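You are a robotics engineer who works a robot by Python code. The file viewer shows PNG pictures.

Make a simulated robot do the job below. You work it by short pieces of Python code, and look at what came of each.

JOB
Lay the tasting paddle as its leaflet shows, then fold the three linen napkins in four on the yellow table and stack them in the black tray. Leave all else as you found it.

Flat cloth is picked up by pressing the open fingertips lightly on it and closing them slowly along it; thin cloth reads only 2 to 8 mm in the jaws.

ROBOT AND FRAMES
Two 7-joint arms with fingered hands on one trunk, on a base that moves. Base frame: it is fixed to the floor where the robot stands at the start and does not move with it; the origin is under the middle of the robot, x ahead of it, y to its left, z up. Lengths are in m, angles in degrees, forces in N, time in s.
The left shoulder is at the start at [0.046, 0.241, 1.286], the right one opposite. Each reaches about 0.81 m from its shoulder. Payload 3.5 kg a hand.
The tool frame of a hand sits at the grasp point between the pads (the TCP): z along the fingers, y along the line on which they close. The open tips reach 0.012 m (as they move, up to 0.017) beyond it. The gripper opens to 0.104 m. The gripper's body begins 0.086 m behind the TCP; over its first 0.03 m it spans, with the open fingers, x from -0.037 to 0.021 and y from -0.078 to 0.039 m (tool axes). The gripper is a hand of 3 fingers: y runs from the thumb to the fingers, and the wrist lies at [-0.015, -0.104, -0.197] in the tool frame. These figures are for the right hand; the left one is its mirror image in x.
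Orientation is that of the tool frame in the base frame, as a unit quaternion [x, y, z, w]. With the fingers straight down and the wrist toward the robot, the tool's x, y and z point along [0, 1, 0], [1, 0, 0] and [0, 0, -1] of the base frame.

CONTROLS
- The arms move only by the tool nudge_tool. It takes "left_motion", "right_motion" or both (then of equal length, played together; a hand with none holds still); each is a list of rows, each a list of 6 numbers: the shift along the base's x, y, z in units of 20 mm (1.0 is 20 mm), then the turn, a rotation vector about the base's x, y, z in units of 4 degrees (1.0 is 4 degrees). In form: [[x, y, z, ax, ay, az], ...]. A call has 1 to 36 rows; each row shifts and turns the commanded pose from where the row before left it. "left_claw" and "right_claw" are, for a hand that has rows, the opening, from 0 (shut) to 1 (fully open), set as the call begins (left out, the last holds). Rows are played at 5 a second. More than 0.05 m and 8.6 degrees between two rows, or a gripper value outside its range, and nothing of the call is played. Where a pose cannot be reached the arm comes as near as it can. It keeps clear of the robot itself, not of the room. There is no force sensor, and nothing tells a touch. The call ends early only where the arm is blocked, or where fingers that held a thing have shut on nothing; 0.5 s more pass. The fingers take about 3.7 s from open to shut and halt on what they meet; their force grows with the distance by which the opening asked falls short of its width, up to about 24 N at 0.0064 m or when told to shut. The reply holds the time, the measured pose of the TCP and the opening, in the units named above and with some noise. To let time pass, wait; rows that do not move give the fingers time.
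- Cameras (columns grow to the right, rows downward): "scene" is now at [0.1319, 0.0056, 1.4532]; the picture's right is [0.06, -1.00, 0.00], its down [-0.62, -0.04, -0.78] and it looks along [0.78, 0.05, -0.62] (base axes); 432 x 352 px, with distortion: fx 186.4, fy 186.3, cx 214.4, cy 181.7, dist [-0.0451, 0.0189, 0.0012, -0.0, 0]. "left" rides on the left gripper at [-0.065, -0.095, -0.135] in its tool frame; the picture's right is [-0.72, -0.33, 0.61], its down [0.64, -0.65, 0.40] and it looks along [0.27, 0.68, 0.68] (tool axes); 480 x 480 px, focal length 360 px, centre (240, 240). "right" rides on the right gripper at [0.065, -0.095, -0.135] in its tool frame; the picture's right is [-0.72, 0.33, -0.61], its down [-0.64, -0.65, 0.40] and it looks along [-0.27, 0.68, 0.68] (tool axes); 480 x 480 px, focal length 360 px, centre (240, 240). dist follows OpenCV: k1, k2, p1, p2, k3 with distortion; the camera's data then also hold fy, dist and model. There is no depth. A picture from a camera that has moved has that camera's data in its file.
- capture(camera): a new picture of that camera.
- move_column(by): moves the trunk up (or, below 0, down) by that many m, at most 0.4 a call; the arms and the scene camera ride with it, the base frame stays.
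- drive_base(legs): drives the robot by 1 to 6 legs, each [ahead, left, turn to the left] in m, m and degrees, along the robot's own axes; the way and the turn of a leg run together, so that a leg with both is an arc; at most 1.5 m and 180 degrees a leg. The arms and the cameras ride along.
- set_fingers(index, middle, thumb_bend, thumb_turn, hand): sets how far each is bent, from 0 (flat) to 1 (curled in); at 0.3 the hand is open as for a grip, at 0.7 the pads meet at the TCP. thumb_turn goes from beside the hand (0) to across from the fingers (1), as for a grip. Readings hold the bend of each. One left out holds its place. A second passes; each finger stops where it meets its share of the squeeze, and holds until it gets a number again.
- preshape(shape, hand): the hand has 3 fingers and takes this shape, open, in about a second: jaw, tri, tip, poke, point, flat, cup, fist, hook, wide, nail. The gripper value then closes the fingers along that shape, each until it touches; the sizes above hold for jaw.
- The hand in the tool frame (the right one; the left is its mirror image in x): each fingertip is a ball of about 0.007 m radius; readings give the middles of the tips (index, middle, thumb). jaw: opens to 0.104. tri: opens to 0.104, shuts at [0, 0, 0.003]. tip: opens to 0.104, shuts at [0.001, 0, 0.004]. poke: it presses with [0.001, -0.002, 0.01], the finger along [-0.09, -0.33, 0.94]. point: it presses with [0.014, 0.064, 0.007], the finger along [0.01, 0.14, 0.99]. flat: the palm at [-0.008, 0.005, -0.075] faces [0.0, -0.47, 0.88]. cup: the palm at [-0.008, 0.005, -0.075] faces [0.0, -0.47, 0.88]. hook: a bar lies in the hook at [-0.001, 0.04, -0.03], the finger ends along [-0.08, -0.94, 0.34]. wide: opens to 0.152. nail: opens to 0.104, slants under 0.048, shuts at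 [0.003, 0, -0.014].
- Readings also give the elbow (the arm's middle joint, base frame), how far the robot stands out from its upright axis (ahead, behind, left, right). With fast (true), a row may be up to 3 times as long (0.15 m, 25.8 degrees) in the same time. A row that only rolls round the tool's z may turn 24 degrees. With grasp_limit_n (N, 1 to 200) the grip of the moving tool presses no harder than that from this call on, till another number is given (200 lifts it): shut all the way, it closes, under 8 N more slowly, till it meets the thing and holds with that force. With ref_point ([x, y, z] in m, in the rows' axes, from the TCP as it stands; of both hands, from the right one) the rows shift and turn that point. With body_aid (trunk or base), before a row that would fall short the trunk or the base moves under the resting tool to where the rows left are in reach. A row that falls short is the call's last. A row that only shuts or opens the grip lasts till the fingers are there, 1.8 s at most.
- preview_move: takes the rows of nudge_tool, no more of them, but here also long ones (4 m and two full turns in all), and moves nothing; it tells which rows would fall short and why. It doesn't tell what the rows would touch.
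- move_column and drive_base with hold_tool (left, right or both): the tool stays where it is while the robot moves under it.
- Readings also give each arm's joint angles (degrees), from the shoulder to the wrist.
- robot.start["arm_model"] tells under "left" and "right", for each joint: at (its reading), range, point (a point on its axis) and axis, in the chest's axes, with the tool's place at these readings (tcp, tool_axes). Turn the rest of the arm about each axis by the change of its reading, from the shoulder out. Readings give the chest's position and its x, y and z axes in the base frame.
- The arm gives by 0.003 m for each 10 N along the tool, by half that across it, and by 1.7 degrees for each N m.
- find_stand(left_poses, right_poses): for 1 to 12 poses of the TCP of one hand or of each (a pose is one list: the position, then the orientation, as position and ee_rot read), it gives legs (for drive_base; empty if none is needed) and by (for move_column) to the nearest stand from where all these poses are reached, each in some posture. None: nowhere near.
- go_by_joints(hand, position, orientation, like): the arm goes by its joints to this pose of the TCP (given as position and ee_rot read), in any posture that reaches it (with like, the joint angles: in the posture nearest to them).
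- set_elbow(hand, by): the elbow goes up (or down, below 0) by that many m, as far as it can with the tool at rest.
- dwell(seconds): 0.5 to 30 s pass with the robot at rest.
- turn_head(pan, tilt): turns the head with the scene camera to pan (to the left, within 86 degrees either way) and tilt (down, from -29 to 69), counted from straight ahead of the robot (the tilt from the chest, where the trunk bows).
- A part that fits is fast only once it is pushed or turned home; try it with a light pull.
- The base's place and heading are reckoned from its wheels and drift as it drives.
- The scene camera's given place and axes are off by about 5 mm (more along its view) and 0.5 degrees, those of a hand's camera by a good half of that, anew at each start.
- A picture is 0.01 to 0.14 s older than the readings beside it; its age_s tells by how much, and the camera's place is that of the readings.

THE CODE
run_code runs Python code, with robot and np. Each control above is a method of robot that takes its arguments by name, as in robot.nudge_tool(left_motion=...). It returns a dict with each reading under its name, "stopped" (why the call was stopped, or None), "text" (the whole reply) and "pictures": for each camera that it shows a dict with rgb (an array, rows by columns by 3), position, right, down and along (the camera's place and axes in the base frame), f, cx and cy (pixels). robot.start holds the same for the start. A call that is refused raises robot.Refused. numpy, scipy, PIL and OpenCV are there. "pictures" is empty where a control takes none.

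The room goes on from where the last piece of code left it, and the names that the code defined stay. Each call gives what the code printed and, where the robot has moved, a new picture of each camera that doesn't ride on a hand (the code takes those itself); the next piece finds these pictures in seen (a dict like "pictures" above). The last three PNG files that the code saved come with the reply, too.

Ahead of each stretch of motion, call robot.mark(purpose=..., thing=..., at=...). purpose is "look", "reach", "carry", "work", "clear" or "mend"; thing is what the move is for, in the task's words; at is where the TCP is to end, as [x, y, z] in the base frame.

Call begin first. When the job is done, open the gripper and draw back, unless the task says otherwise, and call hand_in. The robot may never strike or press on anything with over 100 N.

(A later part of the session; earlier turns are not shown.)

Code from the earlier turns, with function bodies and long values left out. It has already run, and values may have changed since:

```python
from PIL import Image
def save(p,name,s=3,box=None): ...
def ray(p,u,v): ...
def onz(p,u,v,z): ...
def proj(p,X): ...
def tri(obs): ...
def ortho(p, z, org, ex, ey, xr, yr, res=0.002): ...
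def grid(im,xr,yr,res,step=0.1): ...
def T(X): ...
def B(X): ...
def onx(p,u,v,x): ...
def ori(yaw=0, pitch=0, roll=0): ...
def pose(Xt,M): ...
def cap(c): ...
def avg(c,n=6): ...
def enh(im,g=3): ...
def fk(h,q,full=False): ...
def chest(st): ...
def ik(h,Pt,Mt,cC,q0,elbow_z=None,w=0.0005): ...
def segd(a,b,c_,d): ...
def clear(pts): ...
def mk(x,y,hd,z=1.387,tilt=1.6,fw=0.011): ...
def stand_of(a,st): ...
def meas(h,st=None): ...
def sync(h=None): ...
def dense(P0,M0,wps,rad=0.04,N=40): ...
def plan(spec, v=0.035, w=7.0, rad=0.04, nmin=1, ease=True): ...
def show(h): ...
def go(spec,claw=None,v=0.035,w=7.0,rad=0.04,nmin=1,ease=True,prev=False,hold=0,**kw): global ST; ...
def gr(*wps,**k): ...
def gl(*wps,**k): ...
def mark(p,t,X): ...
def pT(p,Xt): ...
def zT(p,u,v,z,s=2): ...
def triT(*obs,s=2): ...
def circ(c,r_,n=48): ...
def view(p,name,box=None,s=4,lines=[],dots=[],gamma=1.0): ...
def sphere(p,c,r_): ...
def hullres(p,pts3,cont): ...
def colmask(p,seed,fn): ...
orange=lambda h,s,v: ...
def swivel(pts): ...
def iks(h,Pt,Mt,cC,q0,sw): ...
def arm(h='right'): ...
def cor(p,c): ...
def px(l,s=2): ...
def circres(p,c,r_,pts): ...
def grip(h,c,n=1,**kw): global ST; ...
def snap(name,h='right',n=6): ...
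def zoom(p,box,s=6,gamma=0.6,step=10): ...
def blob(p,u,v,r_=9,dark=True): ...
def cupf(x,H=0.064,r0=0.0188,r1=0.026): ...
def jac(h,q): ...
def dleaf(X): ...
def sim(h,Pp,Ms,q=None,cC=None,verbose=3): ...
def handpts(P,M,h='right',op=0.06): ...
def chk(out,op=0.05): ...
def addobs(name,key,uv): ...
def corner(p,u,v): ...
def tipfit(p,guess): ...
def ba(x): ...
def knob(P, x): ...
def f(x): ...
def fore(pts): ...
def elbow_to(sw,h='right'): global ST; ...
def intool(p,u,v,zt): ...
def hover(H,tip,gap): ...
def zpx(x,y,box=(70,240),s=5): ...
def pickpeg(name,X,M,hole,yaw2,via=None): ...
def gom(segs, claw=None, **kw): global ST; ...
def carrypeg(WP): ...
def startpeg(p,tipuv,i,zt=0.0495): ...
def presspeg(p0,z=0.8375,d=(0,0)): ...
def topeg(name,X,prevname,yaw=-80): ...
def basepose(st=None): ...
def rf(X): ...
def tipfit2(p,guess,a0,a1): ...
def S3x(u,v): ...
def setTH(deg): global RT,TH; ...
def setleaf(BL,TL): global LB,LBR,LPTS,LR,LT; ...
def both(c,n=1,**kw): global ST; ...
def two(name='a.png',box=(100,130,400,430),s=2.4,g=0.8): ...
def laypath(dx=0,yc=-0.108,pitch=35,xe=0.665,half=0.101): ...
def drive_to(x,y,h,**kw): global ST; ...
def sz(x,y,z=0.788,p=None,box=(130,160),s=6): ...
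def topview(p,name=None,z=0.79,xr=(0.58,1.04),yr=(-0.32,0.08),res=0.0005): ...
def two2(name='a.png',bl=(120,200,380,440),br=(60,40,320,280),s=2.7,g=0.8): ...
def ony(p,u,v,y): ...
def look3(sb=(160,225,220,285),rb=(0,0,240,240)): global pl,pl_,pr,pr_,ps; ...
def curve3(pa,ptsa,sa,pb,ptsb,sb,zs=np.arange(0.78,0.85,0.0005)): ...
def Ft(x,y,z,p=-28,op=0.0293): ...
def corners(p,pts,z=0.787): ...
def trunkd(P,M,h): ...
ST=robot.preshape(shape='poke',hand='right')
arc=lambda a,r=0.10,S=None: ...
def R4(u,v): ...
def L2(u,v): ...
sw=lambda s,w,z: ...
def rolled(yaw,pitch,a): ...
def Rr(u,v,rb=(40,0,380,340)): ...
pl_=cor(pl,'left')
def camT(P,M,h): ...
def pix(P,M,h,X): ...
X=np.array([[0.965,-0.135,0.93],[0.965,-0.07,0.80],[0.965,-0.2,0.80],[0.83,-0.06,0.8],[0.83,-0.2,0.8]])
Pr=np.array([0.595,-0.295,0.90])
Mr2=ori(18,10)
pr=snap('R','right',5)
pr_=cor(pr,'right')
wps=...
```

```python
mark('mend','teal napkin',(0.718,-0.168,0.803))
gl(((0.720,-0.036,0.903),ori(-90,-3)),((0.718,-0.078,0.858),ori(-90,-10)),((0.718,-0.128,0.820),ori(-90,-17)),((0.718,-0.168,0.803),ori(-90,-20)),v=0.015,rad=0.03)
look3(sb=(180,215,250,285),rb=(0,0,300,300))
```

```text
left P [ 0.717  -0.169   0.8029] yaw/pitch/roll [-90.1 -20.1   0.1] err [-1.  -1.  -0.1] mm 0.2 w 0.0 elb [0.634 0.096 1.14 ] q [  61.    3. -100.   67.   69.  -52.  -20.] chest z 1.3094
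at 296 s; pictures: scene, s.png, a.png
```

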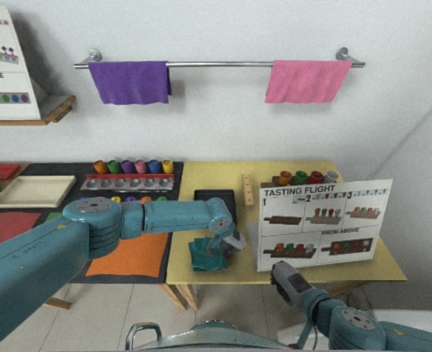

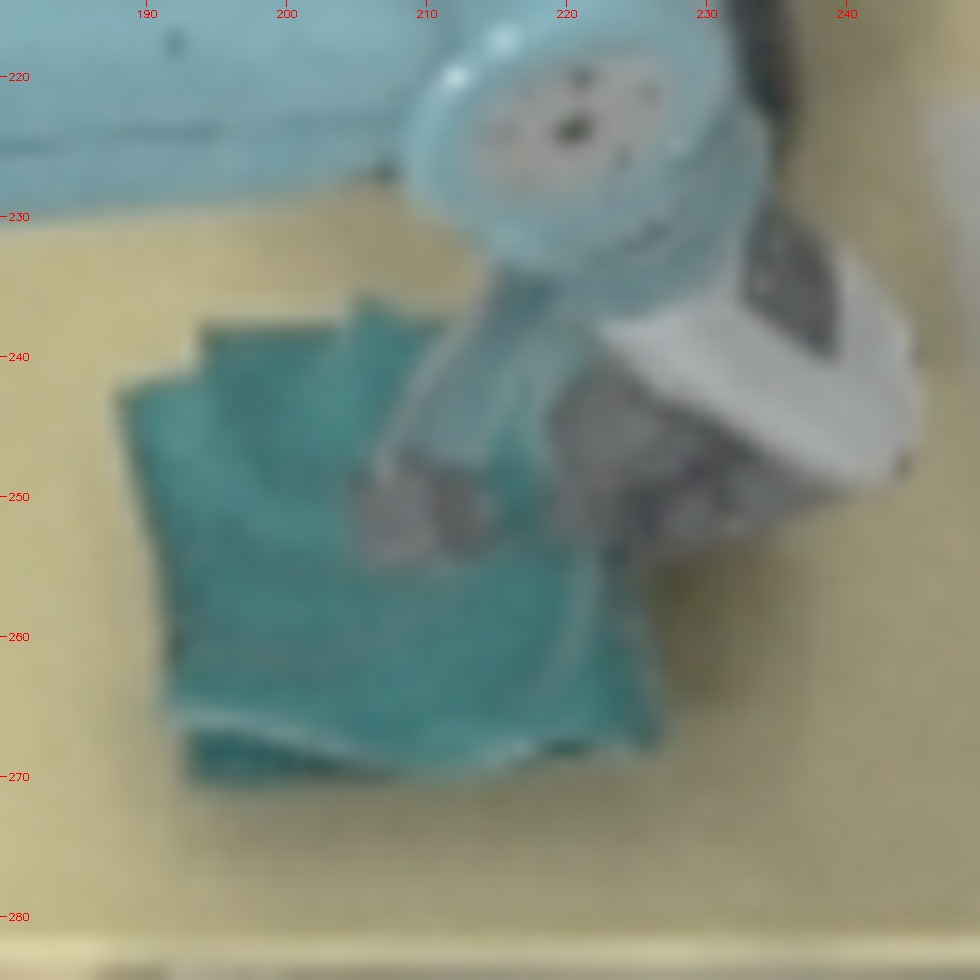

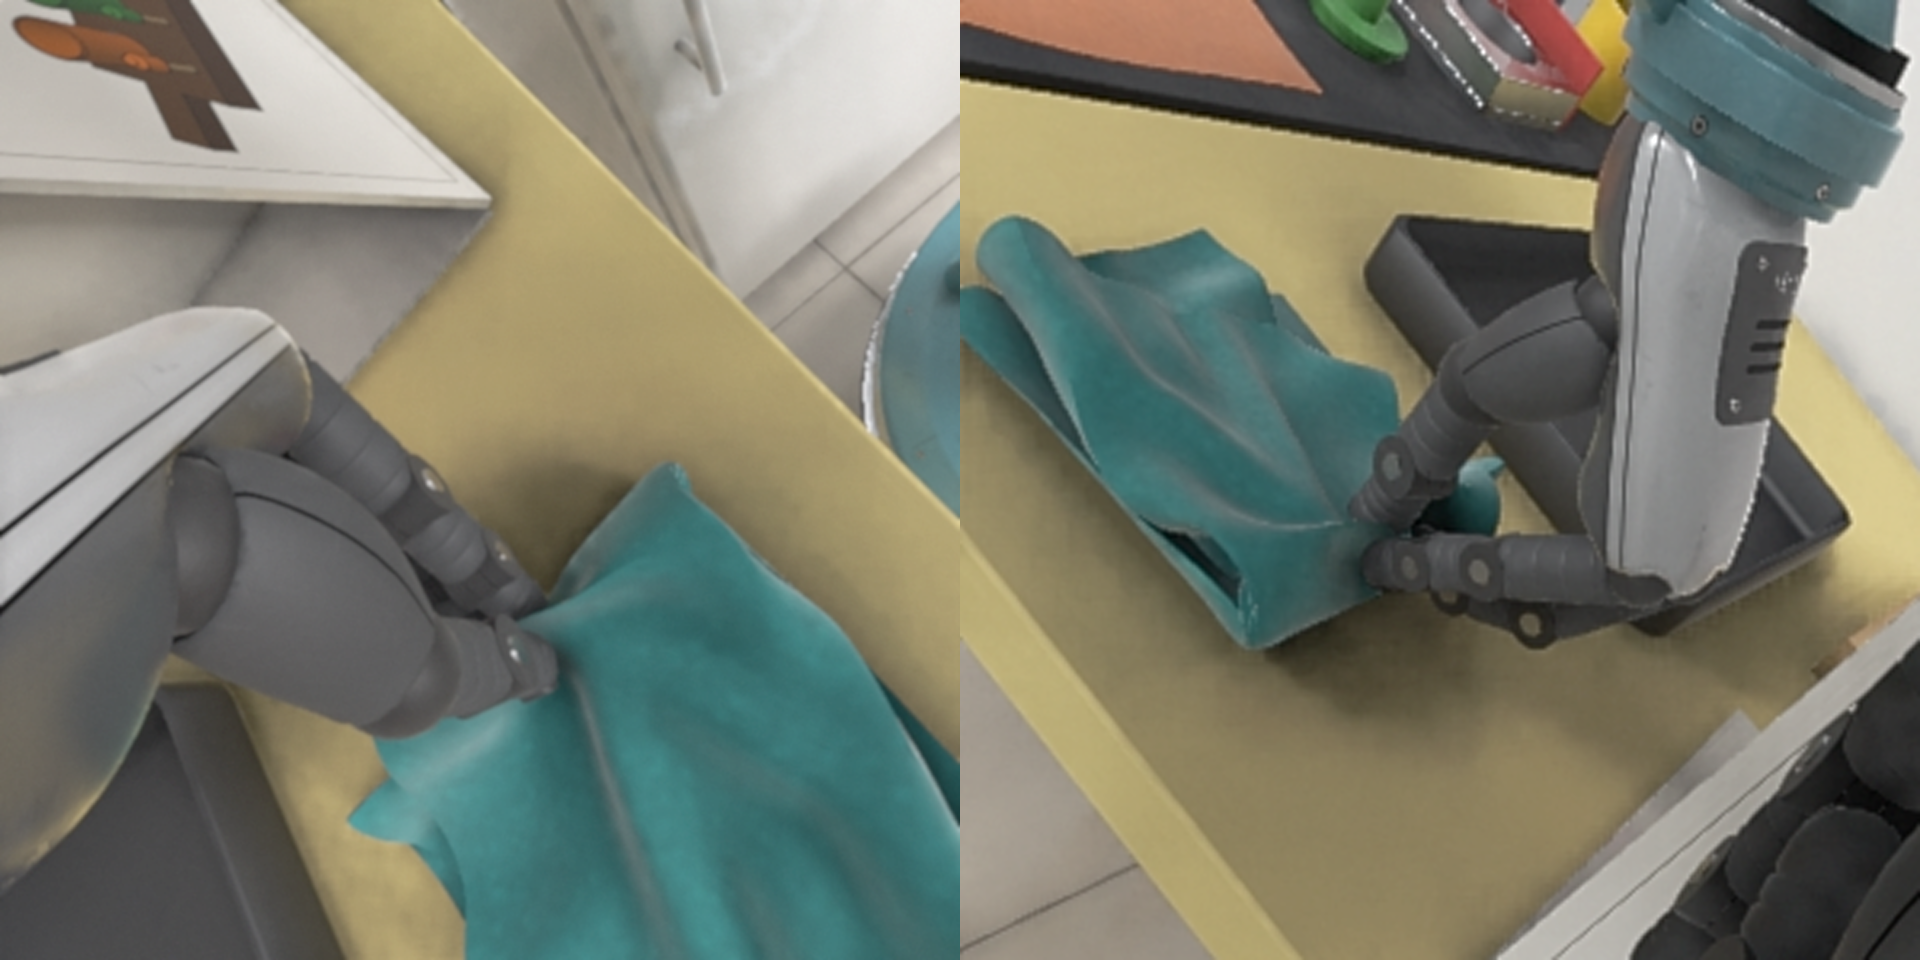

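```python
mark('clear','teal napkin',(0.718,-0.172,0.806))
gl(((0.718,-0.171,0.806),ori(-90,-20)),v=0.001,ease=False,claw=0.3)
wps=[((0.718,-0.178,0.84),ori(-85,-15)),((0.695,-0.145,0.855),ori(-45,-5)),((0.680,-0.117,0.84),ori(0,2))]
o=plan({'left':wps},v=0.02,w=7,rad=0.02);q=sim('left',o['left'][1],o['left'][2],verbose=4);print(trunkd(np.array(wps[-1][0]),wps[-1][1],'left'))
mark('reach','teal napkin',wps[-1][0])
gl(*wps,v=0.02,w=7,rad=0.02,claw=0.42)
look3(sb=(180,215,250,285),rb=(0,0,300,300))
```

```text
left P [ 0.7169 -0.172   0.8056] yaw/pitch/roll [-90.  -20.    0.1] err [-1.1 -1.  -0.4] mm 0.1 w 0.0311 elb [0.634 0.094 1.141] q [  61.    2. -100.   67.   69.  -52.  -20.] chest z 1.3094
0 [ 0.718 -0.171  0.806] [  61.    2. -100.   67.   69.  -52.  -20.] err 0.000 sw -80 elb [0.63 0.1  1.14] leaf: fore 0.143 hand 0.112 cam 0.175
4 [ 0.711 -0.168  0.844] [ 61.  13. -97.  86.  54. -50.   9.] err 0.000 sw -78 elb [0.63 0.15 1.15] leaf: fore 0.194 hand 0.108 cam 0.200
8 [ 0.697 -0.147  0.852] [ 52.  22. -92. 102.  27. -58.  44.] err 0.000 sw -69 elb [0.6  0.19 1.11] leaf: fore 0.247 hand 0.128 cam 0.217
12 [ 0.687 -0.13   0.847] [ 41.  21. -87. 107.   5. -75.  69.] err 0.000 sw -56 elb [0.56 0.19 1.08] leaf: fore 0.267 hand 0.145 cam 0.207
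16 [ 0.68  -0.117  0.84 ] [ 33.  18. -85. 106.  -8. -88.  85.] err 0.000 sw -46 elb [0.53 0.17 1.05] leaf: fore 0.268 hand 0.159 cam 0.187
(np.float64(0.181), np.float64(0.249), array([ 0.58 , -0.182,  0.972]))
left P [ 0.6791 -0.1186  0.8391] yaw/pitch/roll [-0.   1.7 -0. ] err [-0.9 -1.6 -0.9] mm 0.3 w 0.0429 elb [0.53  0.173 1.051] q [ 33.  17. -84. 106.  -8. -88.  85.] chest z 1.3098
at 302 s; pictures: scene, s.png, a.png
```

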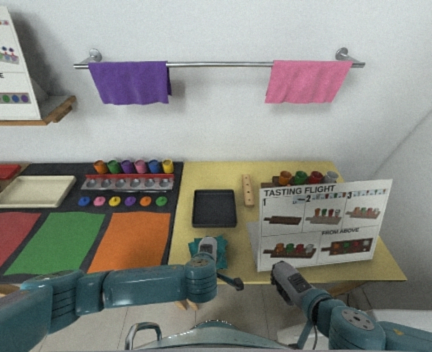

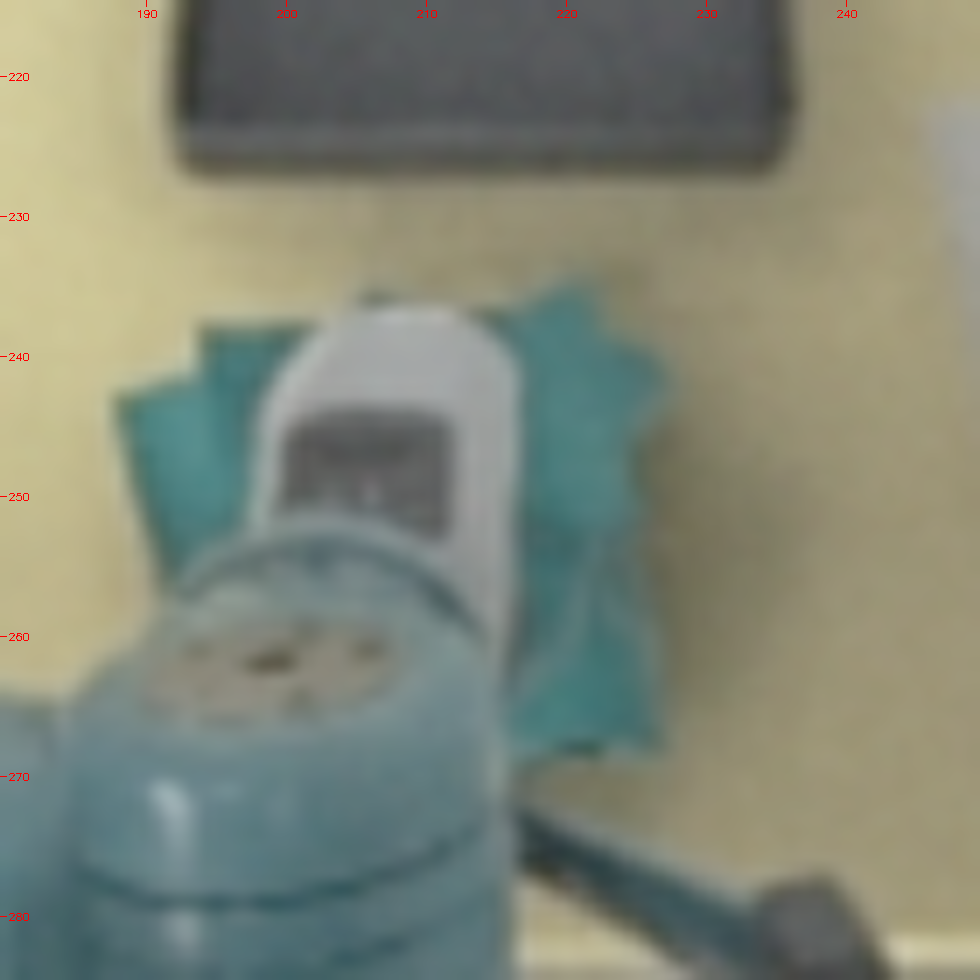

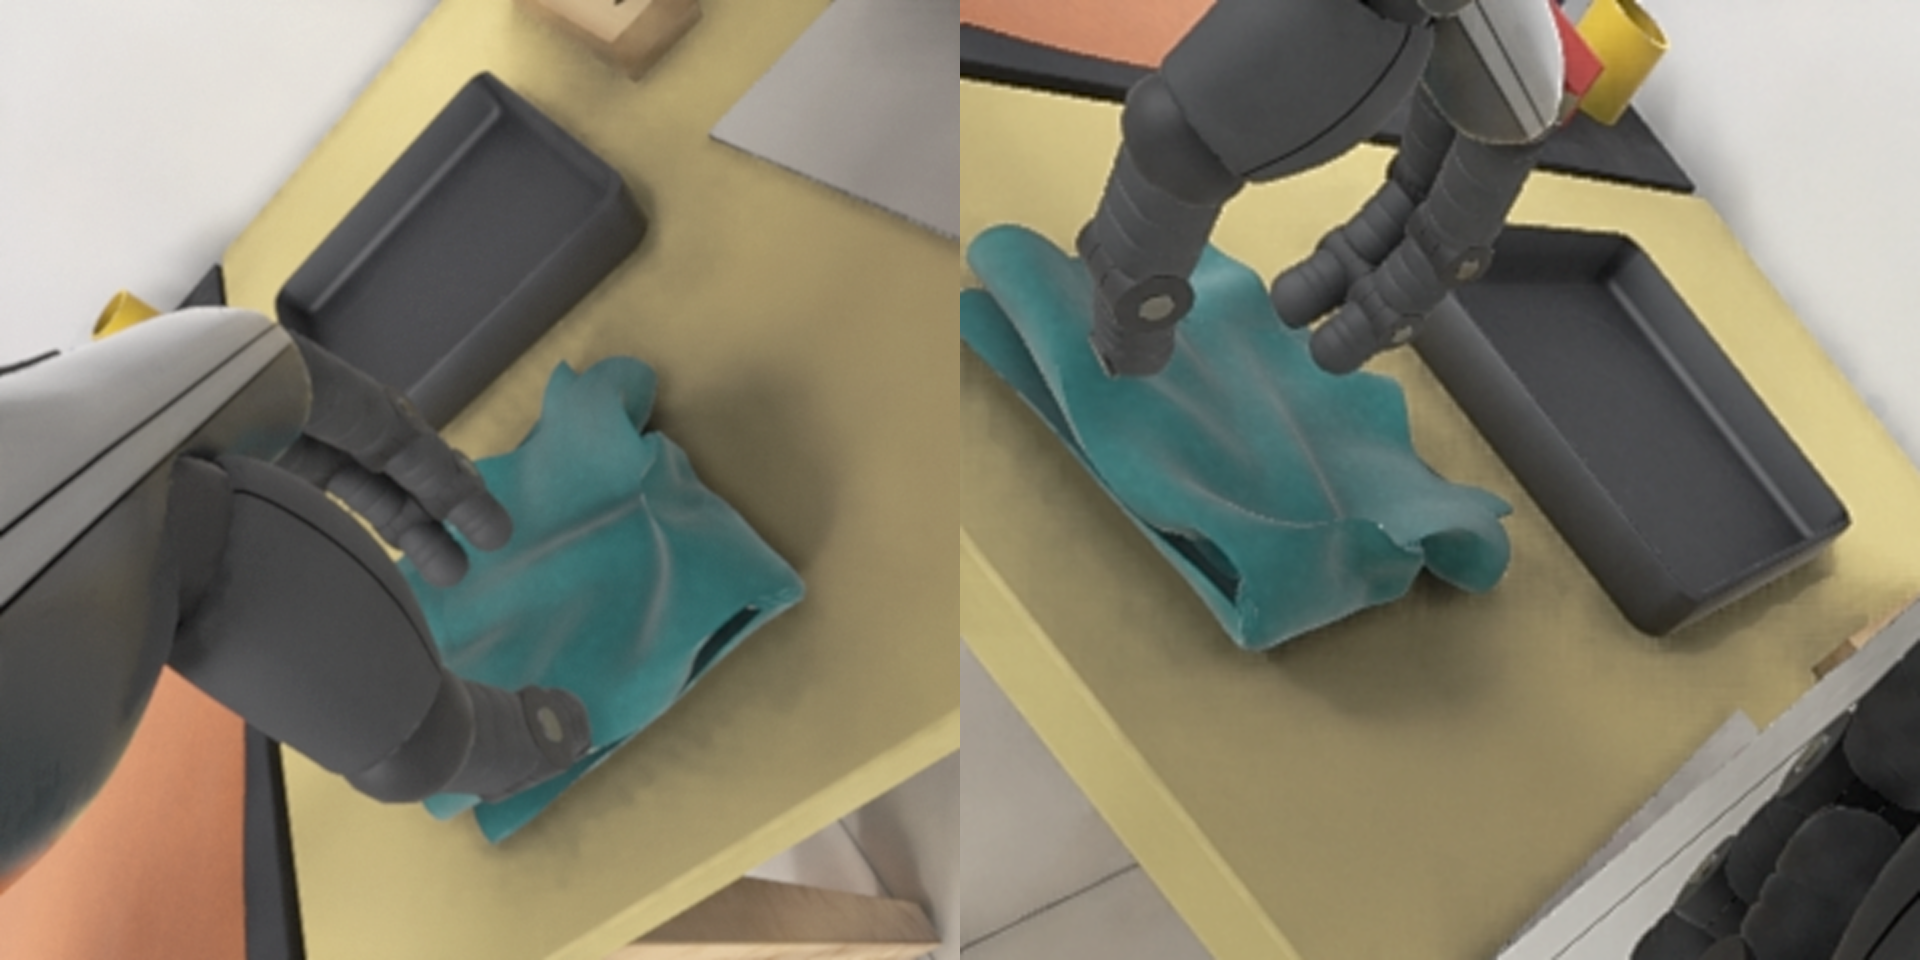

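```python
corners(pl_,dict(r=(803,595),m=(640,735),l=(495,842)),0.786)
corners(pl_,dict(topl=(440,820)),0.805)
print(ST['left_fingertips'])
Pq=np.array([0.680,-0.118,0.7917]);Mq=ori(0,2)
tips=np.array(ST['left_fingertips']);tp=Pq+tips@Mq.T;tp[:,2]=0.786;print(tp)
Image.fromarray(view(pl_,None,(170,150,440,450),3.6,dots=[tp],gamma=0.6)).save('b.png')
```

```text
r [ 0.6653 -0.1735  0.786 ]
m [ 0.6599 -0.1169  0.786 ]
l [ 0.6587 -0.0622  0.786 ]
topl [ 0.6645 -0.0595  0.805 ]
[[-0.0058, 0.0289, 0.0041], [0.0109, 0.0294, 0.0038], [0.0002, -0.0295, 0.0035]]
[[ 0.709  -0.1238  0.786 ]
 [ 0.7095 -0.1071  0.786 ]
 [ 0.6506 -0.1178  0.786 ]]
at 302 s; pictures: b.png
```

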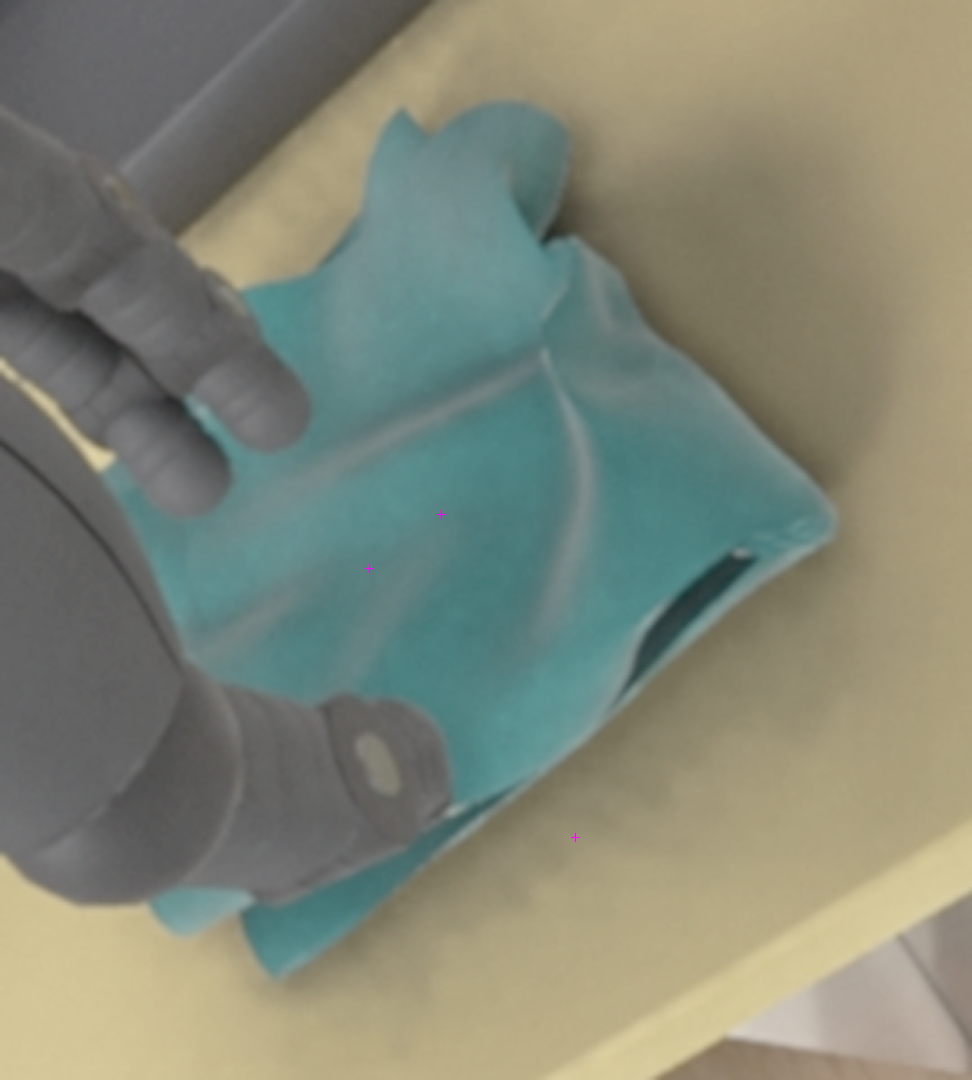

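```python
Pq=np.array([0.6745,-0.118,0.7917])
mark('reach','teal napkin',Pq+[0.024,0,0])
gl((Pq+[0,0,0.02],Mq),(Pq,Mq),v=0.01,claw=0.37,rad=0.005)
print(ST['left_fingertips'])
gl((Pq+[0.024,0,0],Mq),v=0.0027,ease=False,claw=0,grasp_limit_n=12,hold=2)
print(ST['left_fingertips'])
mark('carry','teal napkin',(0.74,-0.118,0.92))
gl(((0.704,-0.118,0.83),ori(0,2)),((0.73,-0.118,0.885),ori(0,4)),((0.74,-0.118,0.92),ori(0,5)),v=0.016,rad=0.02)
print(ST['left_fingertips'])
look3(sb=(180,205,250,275),rb=(0,0,300,300))
```

```text
left P [ 0.6742 -0.1193  0.7925] yaw/pitch/roll [-0.2  1.8  0. ] err [-0.3 -1.3  0.8] mm 0.3 w 0.0392 elb [0.519 0.166 1.044] q [ 30.  16. -87.  97. -11. -81.  89.] chest z 1.3096
[[-0.0058, 0.0258, 0.0043], [0.0105, 0.0255, 0.004], [-0.0006, -0.0271, 0.0036]]
left P [ 0.6973 -0.1201  0.793 ] yaw/pitch/roll [-0.2  1.8 -0.2] err [-1.2 -2.1  1.3] mm 0.4 w 0.0 elb [0.528 0.163 1.048] q [ 32.  15. -85.  94.  -9. -78.  87.] chest z 1.3095
[[-0.0056, 0.0018, 0.0041], [0.012, 0.0025, 0.0027], [0.0011, -0.0123, 0.0039]]
left P [ 0.7398 -0.119   0.9193] yaw/pitch/roll [-0.2  5.   0.1] err [-0.2 -1.  -0.7] mm 0.3 w 0.0 elb [0.571 0.171 1.08 ] q [ 42.  17. -78. 110.  -0. -93.  79.] chest z 1.3101
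[[-0.0034, 0.0026, 0.0039], [0.012, 0.0025, 0.0027], [0.0013, -0.0115, 0.0035]]
at 309 s; pictures: scene, s.png, a.png
```

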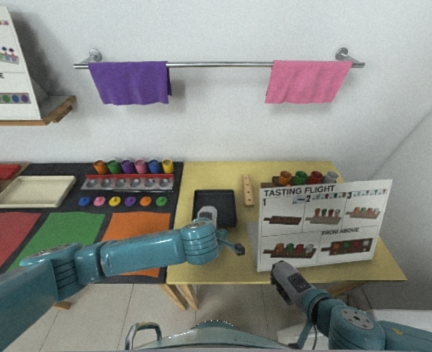

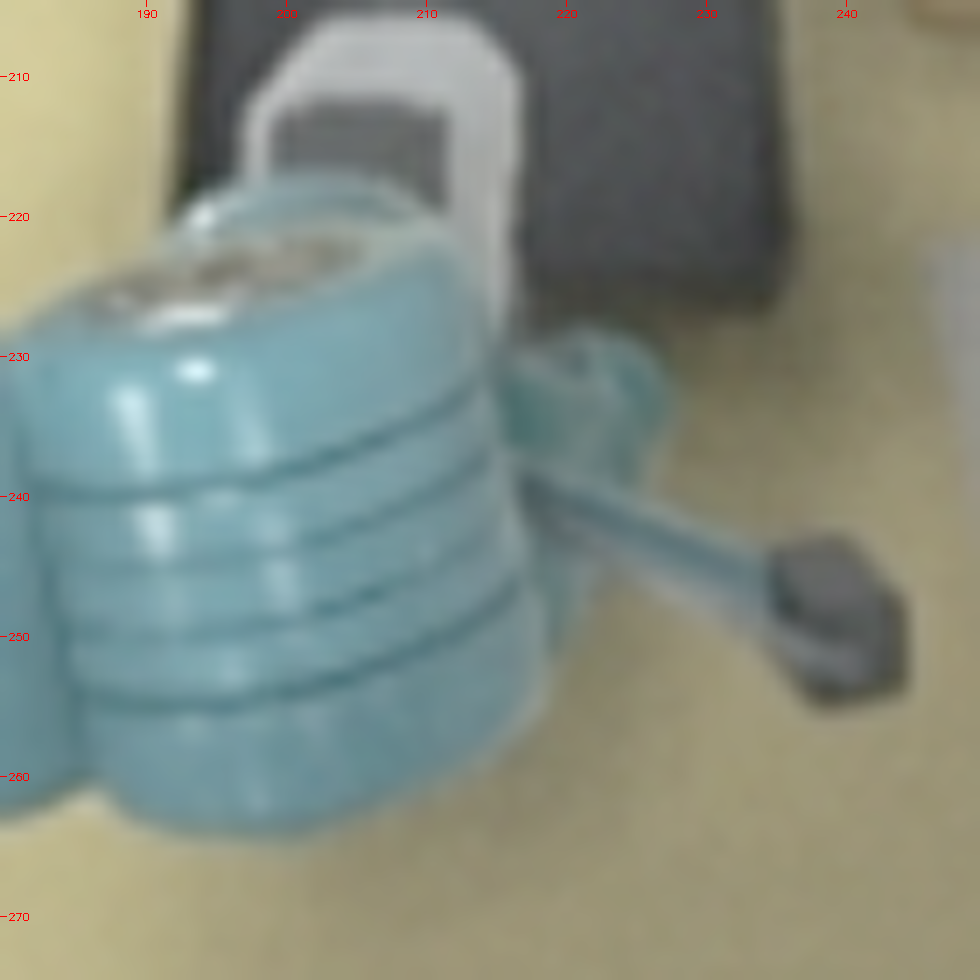

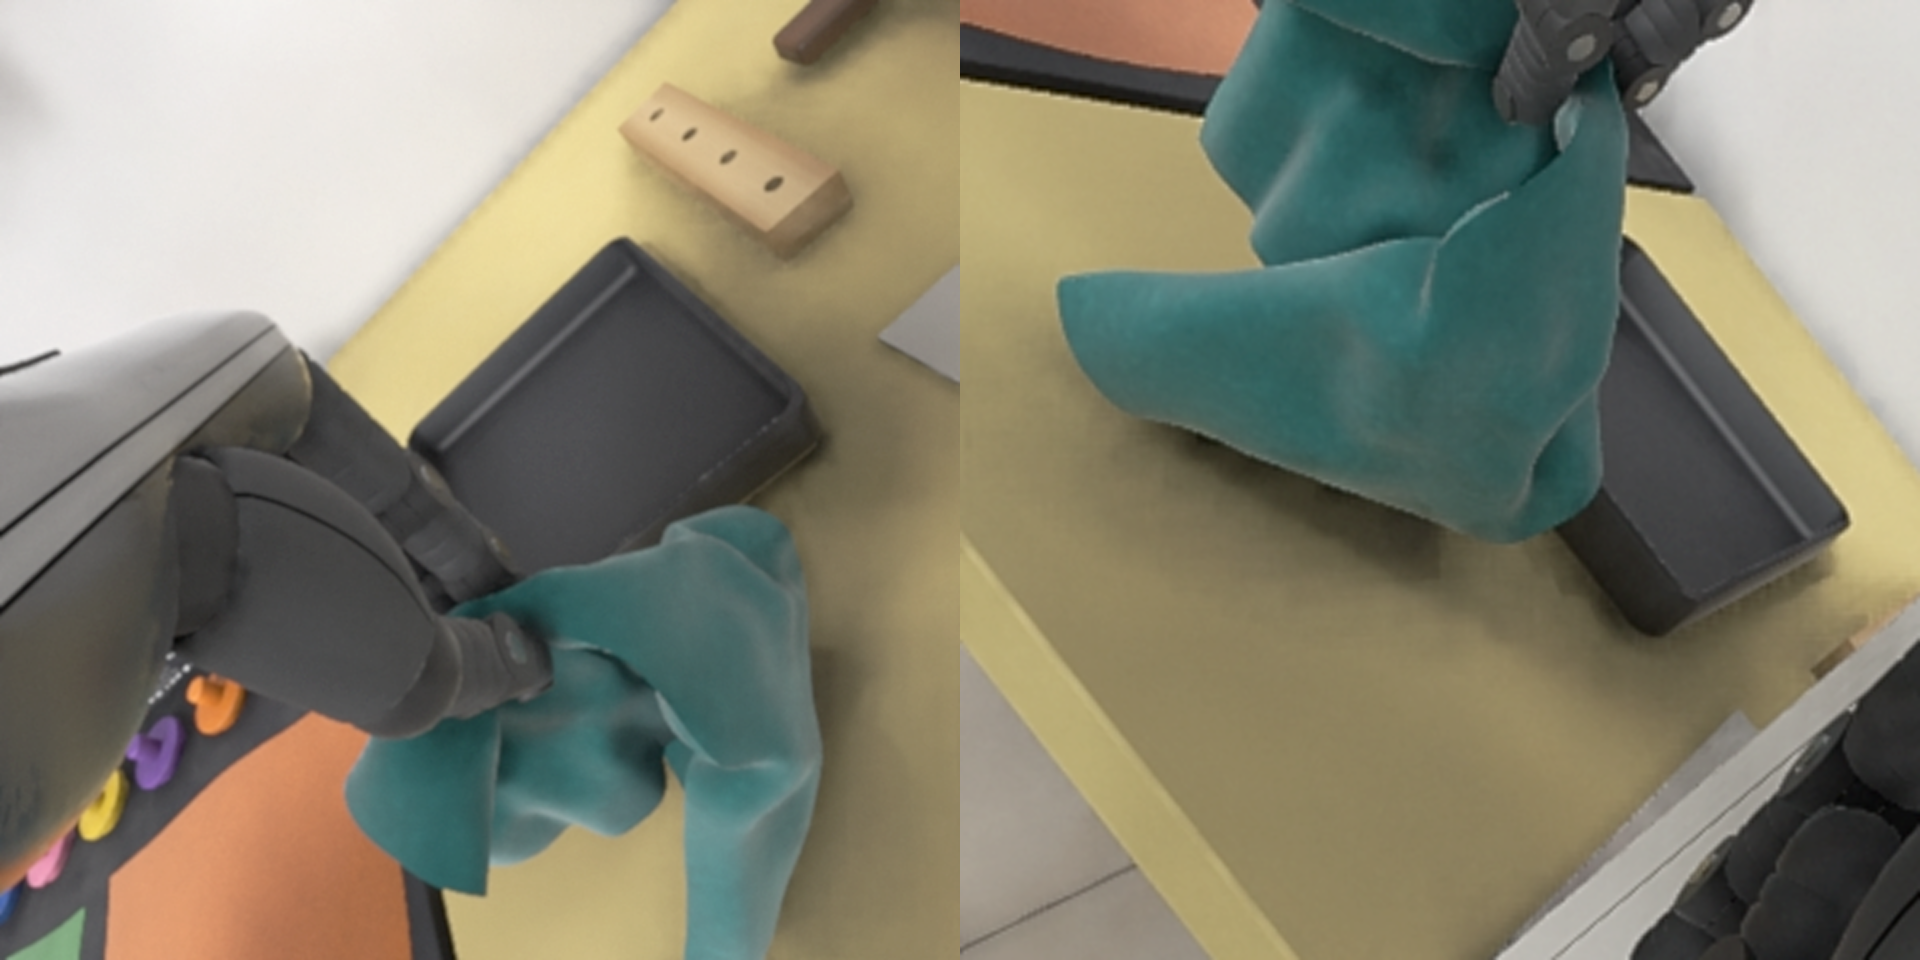

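```python
pl=snap('L','left',5);pr=snap('R','right',5);pl_=cor(pl,'left');pr_=cor(pr,'right');ps=snap('S','scene',6)
Image.fromarray(view(pr_,None,(0,0,260,220),5.5,gamma=0.6)).save('a.png')
Image.fromarray(view(pl_,None,(160,230,440,480),4.5,gamma=0.6)).save('b.png')
Image.fromarray(zoom(ps,(170,215,260,300),11)).save('s.png')
for z in (0.785,0.80,0.82,0.84,0.86): print(z,T(onz(pr_,31,88,z)).round(3),T(onz(pr_,55,130,z)).round(3),T(onz(pr_,175,169,z)).round(3))
```

```text
0.785 [ 0.697 -0.052  0.785] [ 0.688 -0.099  0.785] [ 0.797 -0.168  0.785]
0.8 [ 0.682 -0.066  0.8  ] [ 0.673 -0.11   0.8  ] [ 0.775 -0.174  0.8  ]
0.82 [ 0.661 -0.085  0.82 ] [ 0.653 -0.125  0.82 ] [ 0.746 -0.183  0.82 ]
0.84 [ 0.64  -0.104  0.84 ] [ 0.633 -0.14   0.84 ] [ 0.716 -0.192  0.84 ]
0.86 [ 0.619 -0.123  0.86 ] [ 0.613 -0.155  0.86 ] [ 0.687 -0.201  0.86 ]
at 309 s; pictures: a.png, b.png, s.png
```

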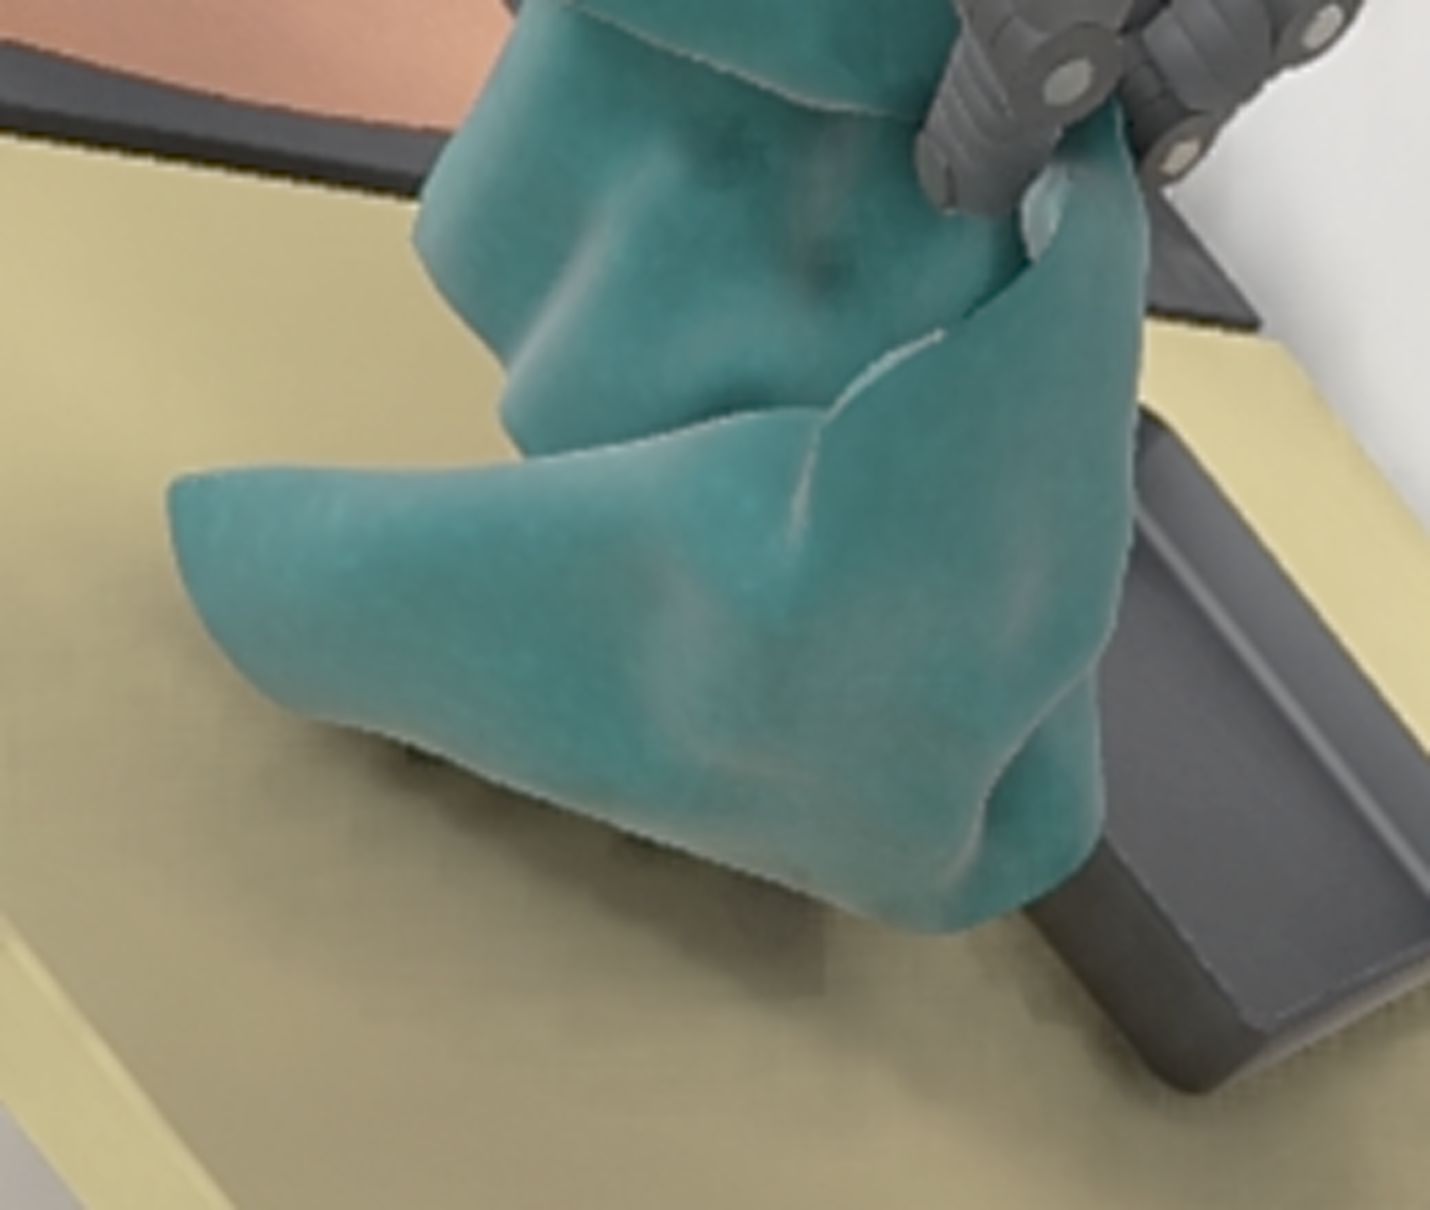

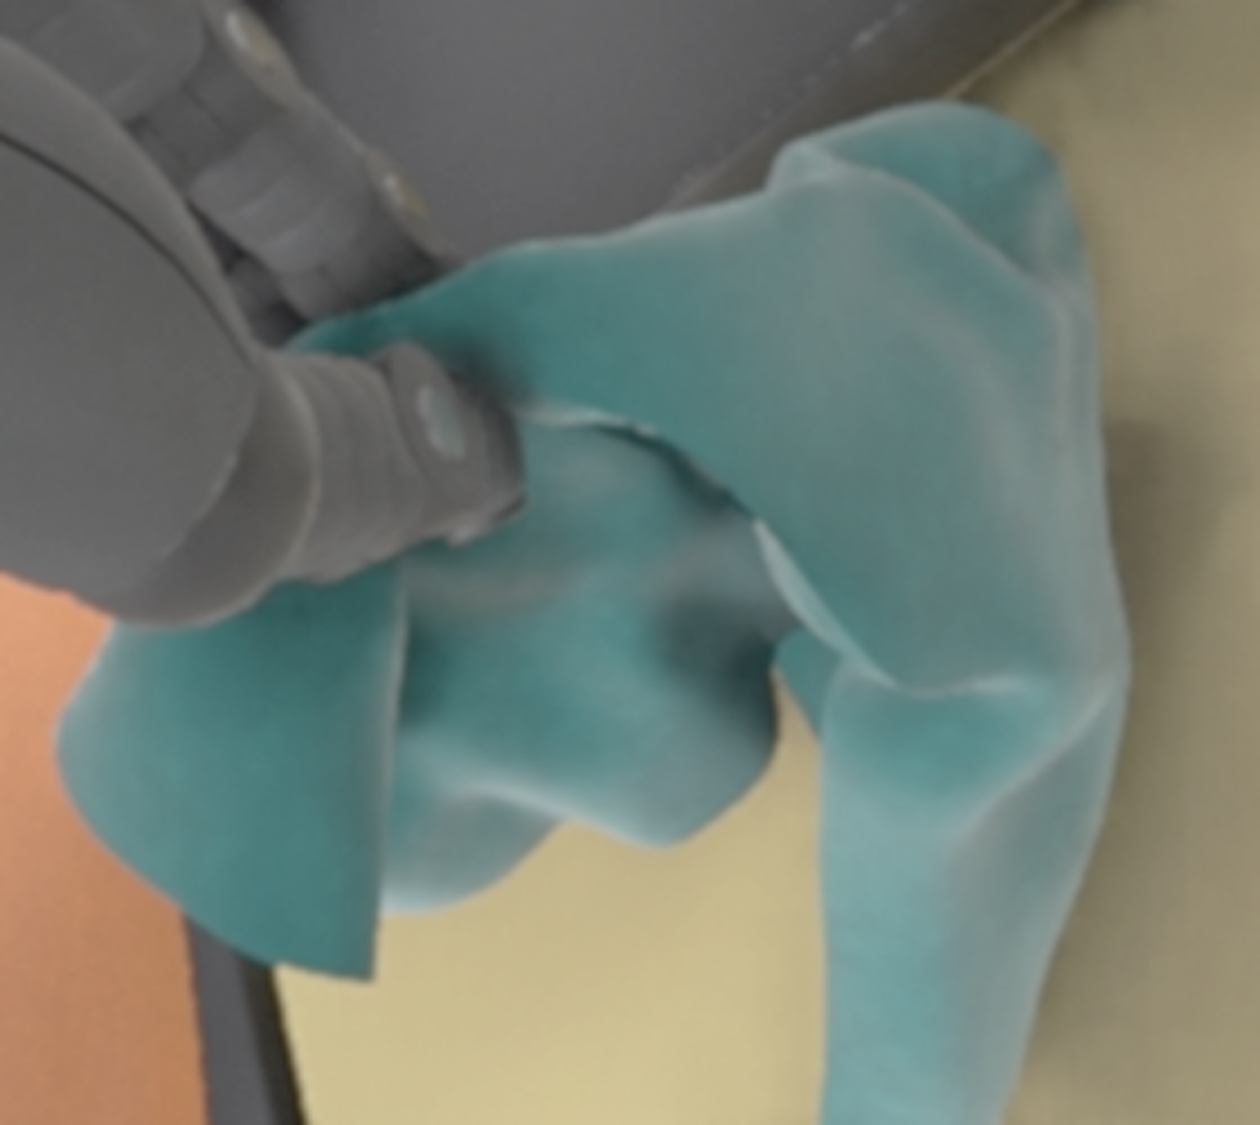

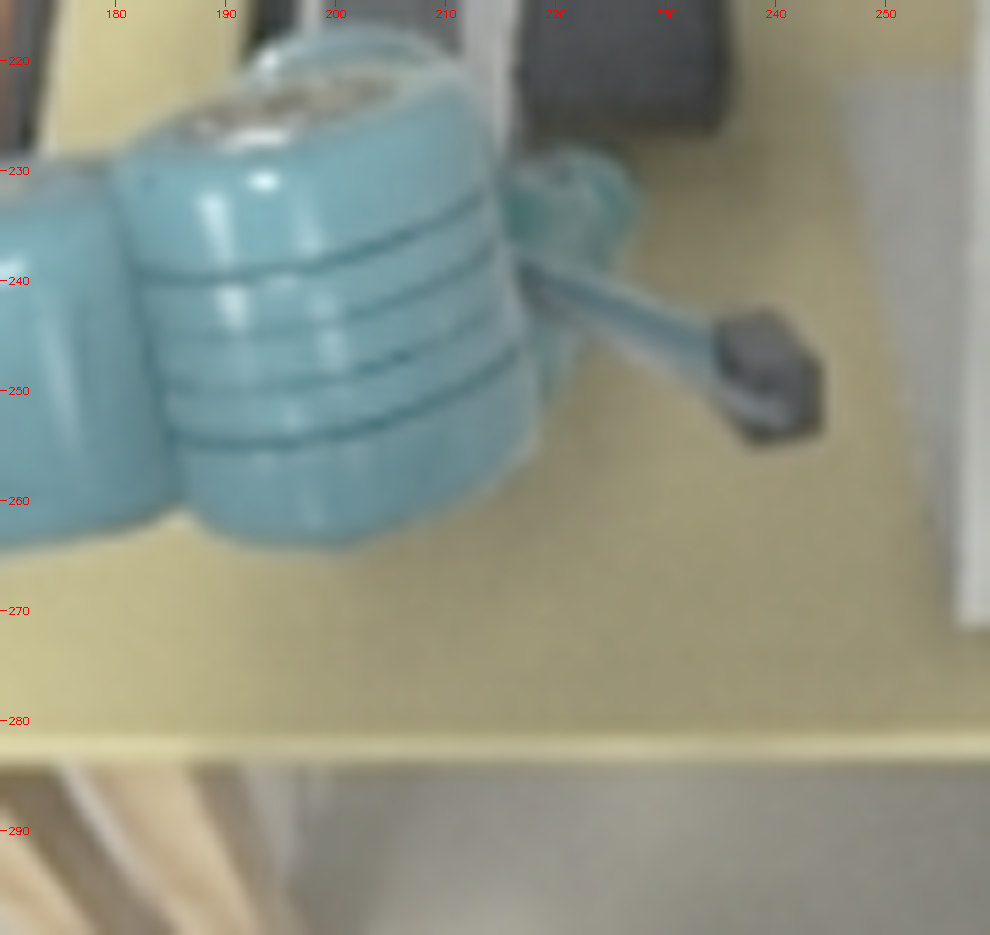

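```python
import time
Pr=np.array([0.665,-0.215,0.92]);Mr3=ori(10,12,45)
wl=[((0.745,-0.10,1.0),ori(0,12)),((0.755,-0.03,1.085),ori(0,25))]
wr=[((0.61,-0.27,0.91),ori(16,10,10)),(Pr,Mr3)]
o=plan({'left':wl,'right':wr},v=0.02)
sim('left',o['left'][1],o['left'][2],verbose=4);q=sim('right',o['right'][1],o['right'][2],verbose=4)
sim('right',[np.array([0.75,-0.07,0.90])],[ori(5,10,65)],q=q)
print(pix(Pr,Mr3,'right',np.array([[0.755,-0.03,1.08],[0.755,-0.06,0.9],[0.755,0.02,0.87]])),trunkd(Pr,Mr3,'right'))
```

```text
0 [ 0.74  -0.118  0.92 ] [ 42.  17. -78. 111.  -0. -94.  79.] err 0.000 sw -51 elb [0.57 0.17 1.08] leaf: fore 0.264 hand 0.153 cam 0.182
4 [ 0.744 -0.101  0.987] [  45.   20.  -76.  122.   -1. -102.   77.] err 0.000 sw -52 elb [0.58 0.19 1.1 ] leaf: fore 0.306 hand 0.171 cam 0.222
8 [ 0.751 -0.058  1.051] [  49.   27.  -74.  135.   -4. -106.   75.] err 0.000 sw -57 elb [0.59 0.22 1.12] leaf: fore 0.362 hand 0.218 cam 0.271
11 [ 0.755 -0.03   1.085] [  51.   33.  -73.  141.   -5. -106.   74.] err 0.000 sw -60 elb [0.59 0.25 1.13] leaf: fore 0.393 hand 0.248 cam 0.298
0 [ 0.595 -0.295  0.9  ] [  6.  60. -69. 141. -24. -63.  72.] err 0.000 sw 69 elb [ 0.4  -0.62  1.13] leaf: fore 0.315 hand 0.112 cam 0.286
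4 [ 0.608 -0.274  0.908] [  8.  59. -67. 140. -18. -58.  76.] err 0.000 sw 70 elb [ 0.4  -0.61  1.13] leaf: fore 0.301 hand 0.105 cam 0.279
8 [ 0.643 -0.237  0.916] [  8.  57. -60. 131. -13. -37.  93.] err 0.000 sw 73 elb [ 0.41 -0.61  1.13] leaf: fore 0.256 hand 0.089 cam 0.250
11 [ 0.665 -0.215  0.92 ] [  5.  53. -55. 124. -14. -24. 103.] err 0.000 sw 69 elb [ 0.4  -0.59  1.11] leaf: fore 0.225 hand 0.087 cam 0.228
0 [ 0.75 -0.07  0.9 ] [ 14.  20. -54.  92. -11. -10. 104.] err 0.000 sw 34 elb [ 0.45 -0.45  1.03] leaf: fore 0.121 hand 0.109 cam 0.175
[[-15. -63.]
 [103. 211.]
 [ 44. 226.]] (np.float64(0.246), np.float64(0.257), array([ 0.552, -0.269,  1.045]))
at 309 s; pictures: none, as the robot has not moved
```

```python
wl=[((0.75,-0.10,1.0),ori(0,12)),((0.785,-0.03,1.085),ori(0,22))]
Pr=np.array([0.675,-0.215,0.93]);Mr3=ori(12,18,45)
wr=[((0.615,-0.27,0.915),ori(16,12,10)),(Pr,Mr3)]
mark('mend','teal napkin',wl[-1][0])
ST=robot.preshape(shape='jaw',hand='right')
go({'left':wl,'right':wr},v=0.02,claw={'left':None,'right':0.6})
look3(sb=(150,150,240,250),rb=(0,0,480,480))
Image.fromarray(zoom(ps,(140,140,250,250),9)).save('s.png')
```

```text
left P [ 0.7846 -0.0305  1.0845] yaw/pitch/roll [-0.1 21.9  0.3] err [-0.4 -0.5 -0.5] mm 0.4 w 0.0 elb [0.594 0.25  1.141] q [  53.   32.  -68.  135.    2. -102.   72.] chest z 1.3096
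right P [ 0.6743 -0.2147  0.9299] yaw/pitch/roll [12.2 18.  44.8] err [-0.7  0.3 -0.1] mm 0.3 w 0.0635 elb [ 0.394 -0.591  1.103] q [  3.  52. -53. 124. -24. -24. 109.] chest z 1.3096
at 314 s; pictures: scene, a.png, s.png
```

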